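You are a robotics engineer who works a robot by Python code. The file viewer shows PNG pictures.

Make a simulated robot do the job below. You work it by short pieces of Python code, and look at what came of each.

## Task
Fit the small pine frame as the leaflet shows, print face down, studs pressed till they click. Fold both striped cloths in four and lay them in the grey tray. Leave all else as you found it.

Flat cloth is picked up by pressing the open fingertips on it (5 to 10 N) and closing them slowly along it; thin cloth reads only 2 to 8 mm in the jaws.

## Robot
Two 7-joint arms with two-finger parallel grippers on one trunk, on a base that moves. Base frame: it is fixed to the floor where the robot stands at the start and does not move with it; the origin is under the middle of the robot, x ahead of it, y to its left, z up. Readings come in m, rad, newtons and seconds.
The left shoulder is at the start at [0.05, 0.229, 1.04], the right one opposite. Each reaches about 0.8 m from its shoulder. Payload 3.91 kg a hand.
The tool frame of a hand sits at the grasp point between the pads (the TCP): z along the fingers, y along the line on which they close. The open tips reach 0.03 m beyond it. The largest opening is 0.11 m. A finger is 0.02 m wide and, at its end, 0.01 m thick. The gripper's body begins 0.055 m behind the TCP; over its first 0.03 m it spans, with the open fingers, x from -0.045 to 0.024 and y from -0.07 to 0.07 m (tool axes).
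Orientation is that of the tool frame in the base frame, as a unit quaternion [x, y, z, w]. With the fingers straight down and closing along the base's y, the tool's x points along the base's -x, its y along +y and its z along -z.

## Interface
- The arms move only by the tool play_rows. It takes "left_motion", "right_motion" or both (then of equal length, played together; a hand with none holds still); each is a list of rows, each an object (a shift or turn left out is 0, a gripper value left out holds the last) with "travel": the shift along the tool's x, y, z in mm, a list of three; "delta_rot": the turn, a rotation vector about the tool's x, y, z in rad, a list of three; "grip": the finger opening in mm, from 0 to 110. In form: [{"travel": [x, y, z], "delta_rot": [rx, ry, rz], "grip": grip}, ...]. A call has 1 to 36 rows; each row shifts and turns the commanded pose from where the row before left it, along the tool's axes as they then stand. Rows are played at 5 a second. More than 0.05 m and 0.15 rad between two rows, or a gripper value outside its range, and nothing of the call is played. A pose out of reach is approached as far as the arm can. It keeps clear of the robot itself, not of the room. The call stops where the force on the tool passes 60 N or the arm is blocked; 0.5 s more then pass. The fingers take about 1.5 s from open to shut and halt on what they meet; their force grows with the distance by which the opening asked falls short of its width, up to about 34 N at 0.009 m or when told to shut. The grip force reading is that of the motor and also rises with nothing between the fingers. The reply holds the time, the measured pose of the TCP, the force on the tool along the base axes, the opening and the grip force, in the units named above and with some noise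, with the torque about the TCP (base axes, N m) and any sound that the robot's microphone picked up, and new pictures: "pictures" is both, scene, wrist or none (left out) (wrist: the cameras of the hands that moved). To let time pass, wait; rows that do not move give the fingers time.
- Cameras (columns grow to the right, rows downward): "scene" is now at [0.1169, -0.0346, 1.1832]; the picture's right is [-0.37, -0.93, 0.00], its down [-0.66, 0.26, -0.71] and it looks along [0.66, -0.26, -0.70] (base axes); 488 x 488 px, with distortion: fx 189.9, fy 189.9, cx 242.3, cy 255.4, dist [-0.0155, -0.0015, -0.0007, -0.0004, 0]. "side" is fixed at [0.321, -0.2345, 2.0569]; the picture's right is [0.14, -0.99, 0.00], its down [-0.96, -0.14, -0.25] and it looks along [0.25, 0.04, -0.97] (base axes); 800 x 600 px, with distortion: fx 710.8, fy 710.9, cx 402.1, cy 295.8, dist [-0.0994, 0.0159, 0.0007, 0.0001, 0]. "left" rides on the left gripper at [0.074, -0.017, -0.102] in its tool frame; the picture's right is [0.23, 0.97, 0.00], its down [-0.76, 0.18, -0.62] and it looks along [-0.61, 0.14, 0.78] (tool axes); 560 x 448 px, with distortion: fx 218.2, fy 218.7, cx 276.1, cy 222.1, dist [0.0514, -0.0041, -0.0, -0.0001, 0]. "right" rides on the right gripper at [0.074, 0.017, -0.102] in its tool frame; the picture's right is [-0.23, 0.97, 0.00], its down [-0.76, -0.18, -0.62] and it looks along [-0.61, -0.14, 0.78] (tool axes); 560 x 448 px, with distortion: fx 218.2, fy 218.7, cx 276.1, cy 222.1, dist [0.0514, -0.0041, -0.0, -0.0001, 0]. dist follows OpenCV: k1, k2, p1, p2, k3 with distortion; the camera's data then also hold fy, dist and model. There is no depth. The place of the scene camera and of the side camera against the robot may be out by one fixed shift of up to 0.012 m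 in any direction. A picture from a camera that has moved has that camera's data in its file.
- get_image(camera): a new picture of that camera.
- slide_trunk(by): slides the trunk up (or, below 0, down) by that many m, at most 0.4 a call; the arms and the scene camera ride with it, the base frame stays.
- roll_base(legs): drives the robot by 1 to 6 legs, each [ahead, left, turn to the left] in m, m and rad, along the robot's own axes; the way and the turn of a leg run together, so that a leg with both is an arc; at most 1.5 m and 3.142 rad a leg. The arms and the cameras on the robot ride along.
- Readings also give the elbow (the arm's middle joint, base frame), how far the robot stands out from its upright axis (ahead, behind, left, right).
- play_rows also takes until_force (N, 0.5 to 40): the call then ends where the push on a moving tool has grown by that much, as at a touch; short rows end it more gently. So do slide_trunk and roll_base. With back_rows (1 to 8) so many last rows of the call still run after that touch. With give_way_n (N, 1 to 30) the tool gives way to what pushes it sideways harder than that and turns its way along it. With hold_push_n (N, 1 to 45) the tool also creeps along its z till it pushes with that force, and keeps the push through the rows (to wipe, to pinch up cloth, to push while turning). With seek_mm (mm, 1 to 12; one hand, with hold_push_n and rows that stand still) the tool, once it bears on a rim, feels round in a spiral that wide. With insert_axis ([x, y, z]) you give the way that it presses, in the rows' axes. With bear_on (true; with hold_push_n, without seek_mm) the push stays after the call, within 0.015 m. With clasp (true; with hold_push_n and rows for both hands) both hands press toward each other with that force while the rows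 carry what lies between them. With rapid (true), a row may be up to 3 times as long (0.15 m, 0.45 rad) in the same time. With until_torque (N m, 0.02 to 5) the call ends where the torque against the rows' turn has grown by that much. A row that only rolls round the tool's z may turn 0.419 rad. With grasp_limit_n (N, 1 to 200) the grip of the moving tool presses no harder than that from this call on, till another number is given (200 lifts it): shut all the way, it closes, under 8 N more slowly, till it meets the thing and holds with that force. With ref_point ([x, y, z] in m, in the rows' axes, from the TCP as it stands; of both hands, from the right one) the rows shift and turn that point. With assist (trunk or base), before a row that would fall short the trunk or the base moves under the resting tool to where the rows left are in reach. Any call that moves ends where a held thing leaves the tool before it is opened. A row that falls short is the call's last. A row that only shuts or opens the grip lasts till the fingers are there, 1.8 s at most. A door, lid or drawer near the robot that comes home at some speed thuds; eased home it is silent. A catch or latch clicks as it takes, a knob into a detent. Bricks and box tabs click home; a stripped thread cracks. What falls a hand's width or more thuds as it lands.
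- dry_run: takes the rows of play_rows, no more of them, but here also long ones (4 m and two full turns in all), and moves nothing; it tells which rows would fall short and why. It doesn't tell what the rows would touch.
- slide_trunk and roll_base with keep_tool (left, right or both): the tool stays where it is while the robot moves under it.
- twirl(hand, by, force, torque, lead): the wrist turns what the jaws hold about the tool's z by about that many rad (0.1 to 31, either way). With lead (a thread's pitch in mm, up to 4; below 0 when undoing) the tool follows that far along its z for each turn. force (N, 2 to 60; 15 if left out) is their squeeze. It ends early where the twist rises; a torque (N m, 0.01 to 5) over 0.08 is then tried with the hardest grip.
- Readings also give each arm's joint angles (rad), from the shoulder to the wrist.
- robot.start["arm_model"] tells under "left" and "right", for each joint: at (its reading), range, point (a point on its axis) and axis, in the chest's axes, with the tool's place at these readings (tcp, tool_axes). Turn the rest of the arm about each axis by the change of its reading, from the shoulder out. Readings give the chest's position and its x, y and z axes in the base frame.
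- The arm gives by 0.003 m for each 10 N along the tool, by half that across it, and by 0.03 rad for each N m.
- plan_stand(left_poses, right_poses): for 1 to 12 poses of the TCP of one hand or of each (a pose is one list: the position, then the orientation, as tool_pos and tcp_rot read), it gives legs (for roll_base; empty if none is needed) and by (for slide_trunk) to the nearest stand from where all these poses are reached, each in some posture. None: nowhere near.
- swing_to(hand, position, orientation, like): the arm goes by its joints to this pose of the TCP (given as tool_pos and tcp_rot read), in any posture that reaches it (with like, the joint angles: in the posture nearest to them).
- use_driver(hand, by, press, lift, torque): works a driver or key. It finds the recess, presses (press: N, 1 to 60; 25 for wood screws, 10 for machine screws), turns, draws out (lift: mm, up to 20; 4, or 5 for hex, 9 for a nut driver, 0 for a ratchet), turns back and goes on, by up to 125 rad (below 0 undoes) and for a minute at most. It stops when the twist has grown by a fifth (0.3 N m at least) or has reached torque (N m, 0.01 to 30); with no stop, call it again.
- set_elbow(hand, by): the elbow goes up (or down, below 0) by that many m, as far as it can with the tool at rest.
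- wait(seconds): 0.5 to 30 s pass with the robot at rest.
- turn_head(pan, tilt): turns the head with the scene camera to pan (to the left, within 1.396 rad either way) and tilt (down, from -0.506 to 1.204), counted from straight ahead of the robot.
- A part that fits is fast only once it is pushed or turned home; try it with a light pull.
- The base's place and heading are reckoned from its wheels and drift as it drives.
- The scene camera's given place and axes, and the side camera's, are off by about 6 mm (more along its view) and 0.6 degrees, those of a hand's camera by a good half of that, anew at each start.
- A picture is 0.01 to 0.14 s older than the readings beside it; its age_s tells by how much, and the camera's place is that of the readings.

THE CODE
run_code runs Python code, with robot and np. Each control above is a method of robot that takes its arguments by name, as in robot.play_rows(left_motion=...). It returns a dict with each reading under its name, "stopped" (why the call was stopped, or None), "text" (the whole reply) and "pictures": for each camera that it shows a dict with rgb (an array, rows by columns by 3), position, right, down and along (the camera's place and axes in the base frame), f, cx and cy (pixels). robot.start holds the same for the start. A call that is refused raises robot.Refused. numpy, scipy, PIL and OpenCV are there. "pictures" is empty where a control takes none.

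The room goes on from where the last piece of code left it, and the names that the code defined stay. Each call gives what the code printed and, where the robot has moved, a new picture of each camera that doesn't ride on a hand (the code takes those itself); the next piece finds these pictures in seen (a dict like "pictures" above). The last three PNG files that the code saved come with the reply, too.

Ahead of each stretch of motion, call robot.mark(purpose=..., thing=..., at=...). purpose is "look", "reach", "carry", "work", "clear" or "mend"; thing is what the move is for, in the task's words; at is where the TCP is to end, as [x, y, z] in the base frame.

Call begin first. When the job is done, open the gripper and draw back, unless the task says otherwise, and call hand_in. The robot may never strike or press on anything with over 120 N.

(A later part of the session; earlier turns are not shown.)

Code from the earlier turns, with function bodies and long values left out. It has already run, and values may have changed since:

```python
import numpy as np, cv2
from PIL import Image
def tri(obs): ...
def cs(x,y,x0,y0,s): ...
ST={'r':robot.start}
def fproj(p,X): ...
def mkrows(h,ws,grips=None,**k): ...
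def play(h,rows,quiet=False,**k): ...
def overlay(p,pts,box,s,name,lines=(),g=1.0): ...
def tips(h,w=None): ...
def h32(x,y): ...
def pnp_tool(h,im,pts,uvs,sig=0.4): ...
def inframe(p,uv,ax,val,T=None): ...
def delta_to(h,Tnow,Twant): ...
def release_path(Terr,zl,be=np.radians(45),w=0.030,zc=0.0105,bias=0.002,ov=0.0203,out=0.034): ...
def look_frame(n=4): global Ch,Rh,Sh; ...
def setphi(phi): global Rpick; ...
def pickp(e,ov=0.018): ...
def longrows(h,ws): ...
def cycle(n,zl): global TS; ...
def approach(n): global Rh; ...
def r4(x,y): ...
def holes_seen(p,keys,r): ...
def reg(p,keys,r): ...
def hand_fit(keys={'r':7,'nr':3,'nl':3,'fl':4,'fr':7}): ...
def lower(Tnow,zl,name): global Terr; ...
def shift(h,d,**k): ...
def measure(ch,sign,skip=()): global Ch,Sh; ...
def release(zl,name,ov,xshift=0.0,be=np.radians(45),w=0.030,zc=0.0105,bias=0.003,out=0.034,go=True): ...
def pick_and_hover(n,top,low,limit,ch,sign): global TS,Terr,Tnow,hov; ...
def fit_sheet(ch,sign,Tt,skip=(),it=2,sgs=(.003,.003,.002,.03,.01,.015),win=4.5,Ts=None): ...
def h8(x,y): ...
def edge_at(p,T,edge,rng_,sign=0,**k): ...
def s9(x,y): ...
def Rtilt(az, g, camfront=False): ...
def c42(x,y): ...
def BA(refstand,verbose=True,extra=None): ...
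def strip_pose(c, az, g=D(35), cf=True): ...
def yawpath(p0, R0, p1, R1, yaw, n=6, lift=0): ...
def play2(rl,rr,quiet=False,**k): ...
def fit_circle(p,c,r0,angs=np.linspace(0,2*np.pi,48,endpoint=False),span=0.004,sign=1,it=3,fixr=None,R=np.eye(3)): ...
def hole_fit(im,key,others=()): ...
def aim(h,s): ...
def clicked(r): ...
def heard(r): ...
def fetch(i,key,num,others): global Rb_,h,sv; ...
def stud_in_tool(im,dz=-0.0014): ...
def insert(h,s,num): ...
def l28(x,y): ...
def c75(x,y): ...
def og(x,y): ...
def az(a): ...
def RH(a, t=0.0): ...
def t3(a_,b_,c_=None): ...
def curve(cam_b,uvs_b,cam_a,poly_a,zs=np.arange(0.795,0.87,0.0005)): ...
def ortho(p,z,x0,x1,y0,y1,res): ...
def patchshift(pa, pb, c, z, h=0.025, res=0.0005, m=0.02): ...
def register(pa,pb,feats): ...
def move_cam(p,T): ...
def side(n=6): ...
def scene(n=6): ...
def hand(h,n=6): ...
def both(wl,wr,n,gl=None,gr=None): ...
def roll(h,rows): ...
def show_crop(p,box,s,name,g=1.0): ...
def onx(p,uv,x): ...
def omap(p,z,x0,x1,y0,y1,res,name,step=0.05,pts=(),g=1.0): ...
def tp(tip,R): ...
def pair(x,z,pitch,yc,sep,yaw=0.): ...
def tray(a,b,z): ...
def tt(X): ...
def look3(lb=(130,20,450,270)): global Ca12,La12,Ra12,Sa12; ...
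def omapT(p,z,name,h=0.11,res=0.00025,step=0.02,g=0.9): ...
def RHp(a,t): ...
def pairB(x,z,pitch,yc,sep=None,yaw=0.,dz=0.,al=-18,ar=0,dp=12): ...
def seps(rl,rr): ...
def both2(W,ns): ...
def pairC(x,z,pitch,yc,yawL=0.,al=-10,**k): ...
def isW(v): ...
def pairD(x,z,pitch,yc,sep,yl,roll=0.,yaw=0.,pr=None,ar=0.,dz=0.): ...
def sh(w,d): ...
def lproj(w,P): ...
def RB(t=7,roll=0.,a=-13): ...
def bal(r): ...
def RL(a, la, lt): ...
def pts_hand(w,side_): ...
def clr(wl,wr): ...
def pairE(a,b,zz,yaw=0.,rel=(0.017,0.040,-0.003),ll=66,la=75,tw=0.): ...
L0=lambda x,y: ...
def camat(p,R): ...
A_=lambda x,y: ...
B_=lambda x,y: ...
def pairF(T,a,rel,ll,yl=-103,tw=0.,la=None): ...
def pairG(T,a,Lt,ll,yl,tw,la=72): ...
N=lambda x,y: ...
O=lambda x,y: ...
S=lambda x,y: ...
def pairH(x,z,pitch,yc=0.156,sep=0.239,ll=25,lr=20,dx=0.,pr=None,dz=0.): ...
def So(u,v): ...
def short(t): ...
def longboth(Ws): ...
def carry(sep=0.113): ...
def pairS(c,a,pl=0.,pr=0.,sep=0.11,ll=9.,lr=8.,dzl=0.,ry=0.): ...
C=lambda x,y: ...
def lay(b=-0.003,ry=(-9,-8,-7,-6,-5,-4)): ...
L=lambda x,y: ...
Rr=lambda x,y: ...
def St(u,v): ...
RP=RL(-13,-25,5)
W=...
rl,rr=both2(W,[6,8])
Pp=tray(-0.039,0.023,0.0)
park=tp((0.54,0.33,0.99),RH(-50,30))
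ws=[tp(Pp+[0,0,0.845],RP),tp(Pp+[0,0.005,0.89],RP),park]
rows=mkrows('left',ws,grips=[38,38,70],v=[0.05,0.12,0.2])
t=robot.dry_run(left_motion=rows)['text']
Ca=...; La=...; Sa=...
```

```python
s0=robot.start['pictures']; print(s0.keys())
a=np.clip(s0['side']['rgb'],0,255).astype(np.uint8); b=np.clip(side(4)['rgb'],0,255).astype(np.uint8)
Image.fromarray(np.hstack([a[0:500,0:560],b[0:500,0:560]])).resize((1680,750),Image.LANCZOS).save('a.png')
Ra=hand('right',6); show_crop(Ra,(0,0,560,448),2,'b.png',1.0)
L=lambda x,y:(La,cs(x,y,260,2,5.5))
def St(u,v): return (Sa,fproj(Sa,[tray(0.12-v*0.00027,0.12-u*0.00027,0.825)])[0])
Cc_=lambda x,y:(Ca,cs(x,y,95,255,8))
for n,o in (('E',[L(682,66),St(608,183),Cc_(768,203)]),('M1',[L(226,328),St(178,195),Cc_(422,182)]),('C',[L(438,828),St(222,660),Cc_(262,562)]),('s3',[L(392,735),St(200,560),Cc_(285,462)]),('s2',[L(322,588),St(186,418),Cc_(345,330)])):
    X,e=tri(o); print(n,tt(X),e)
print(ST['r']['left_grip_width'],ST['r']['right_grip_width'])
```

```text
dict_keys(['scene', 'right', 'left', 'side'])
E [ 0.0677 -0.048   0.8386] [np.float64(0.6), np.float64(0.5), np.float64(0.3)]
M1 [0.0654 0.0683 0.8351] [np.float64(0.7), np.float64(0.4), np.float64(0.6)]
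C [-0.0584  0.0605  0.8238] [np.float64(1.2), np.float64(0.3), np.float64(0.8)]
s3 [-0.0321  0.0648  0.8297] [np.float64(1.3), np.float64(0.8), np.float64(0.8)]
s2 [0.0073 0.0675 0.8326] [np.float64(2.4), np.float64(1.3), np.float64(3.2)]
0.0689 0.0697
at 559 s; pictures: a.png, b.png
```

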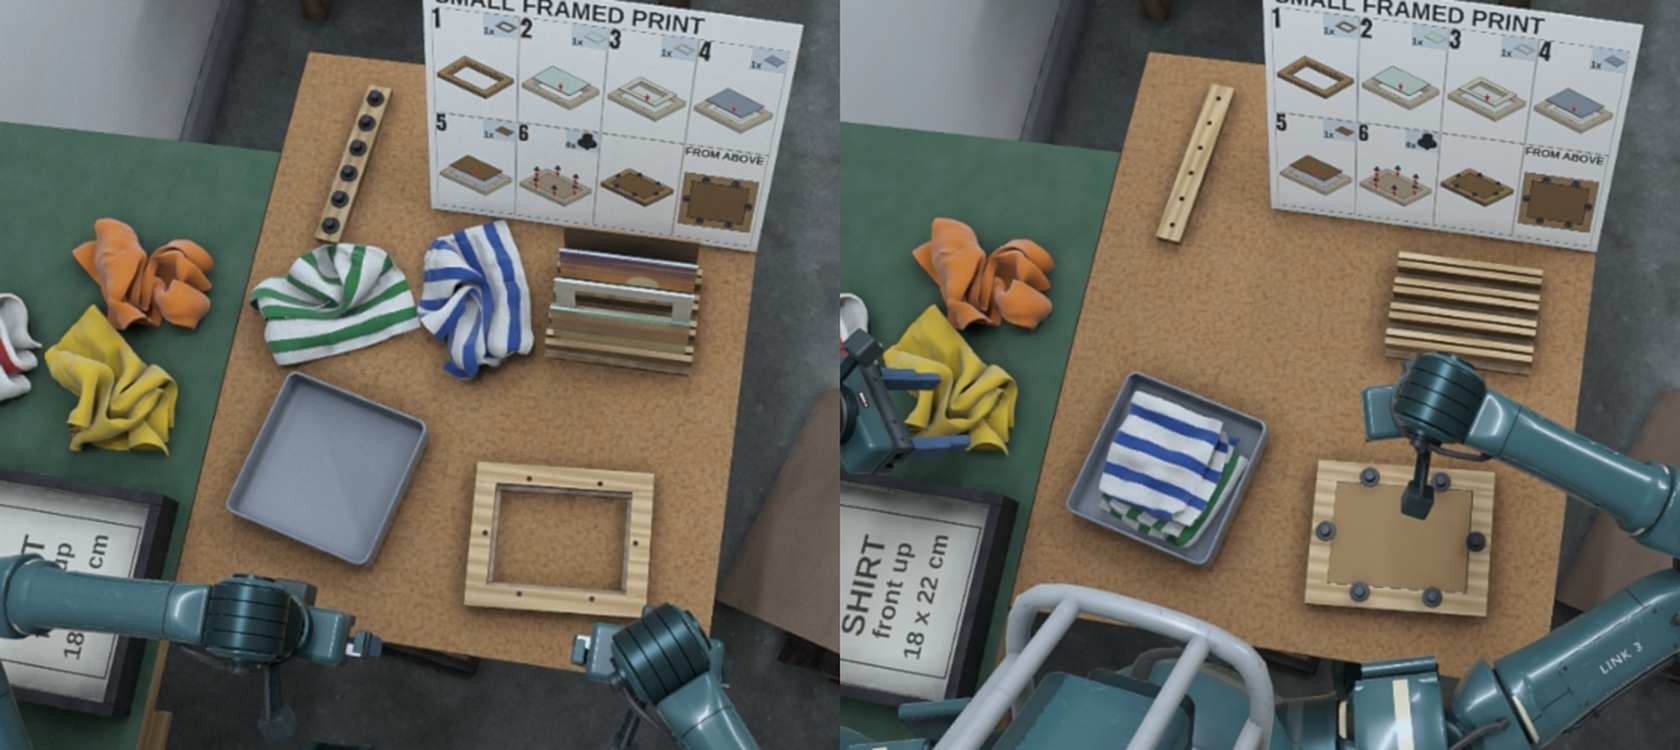

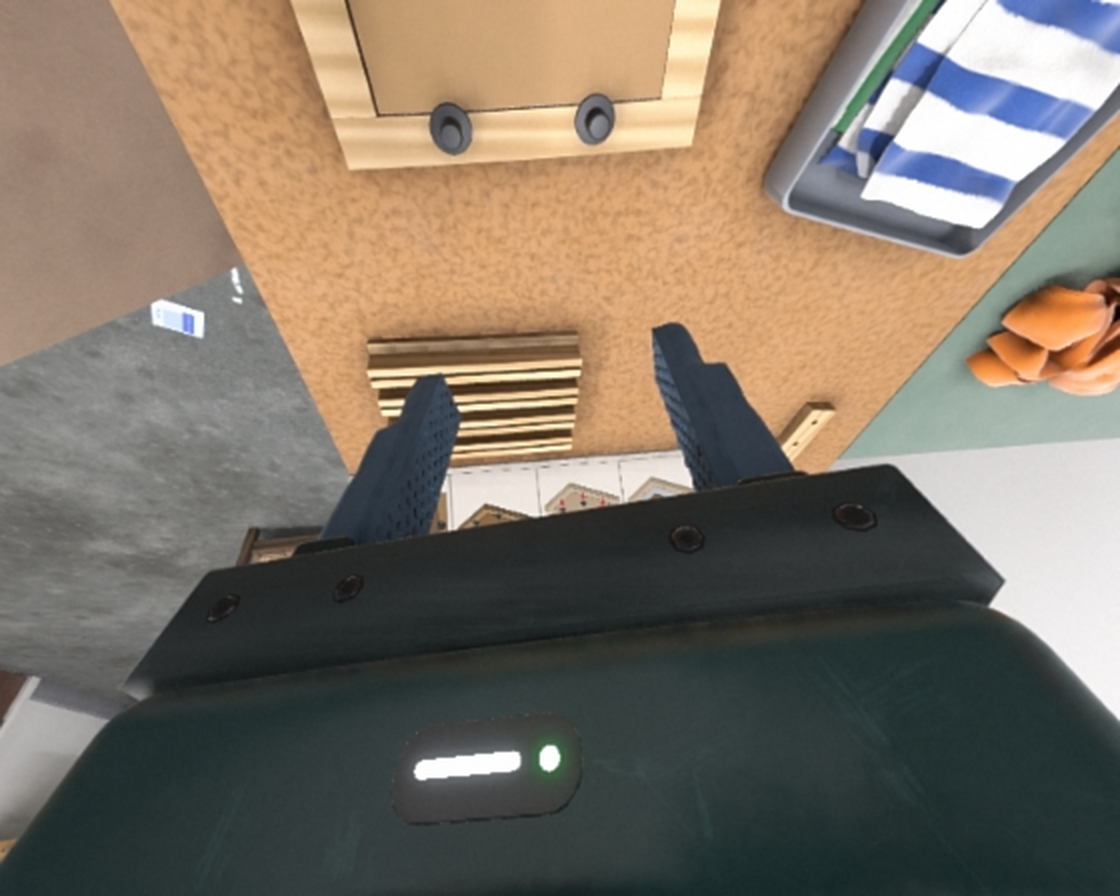

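Request:
hand_in()

```text
Handed in.
```

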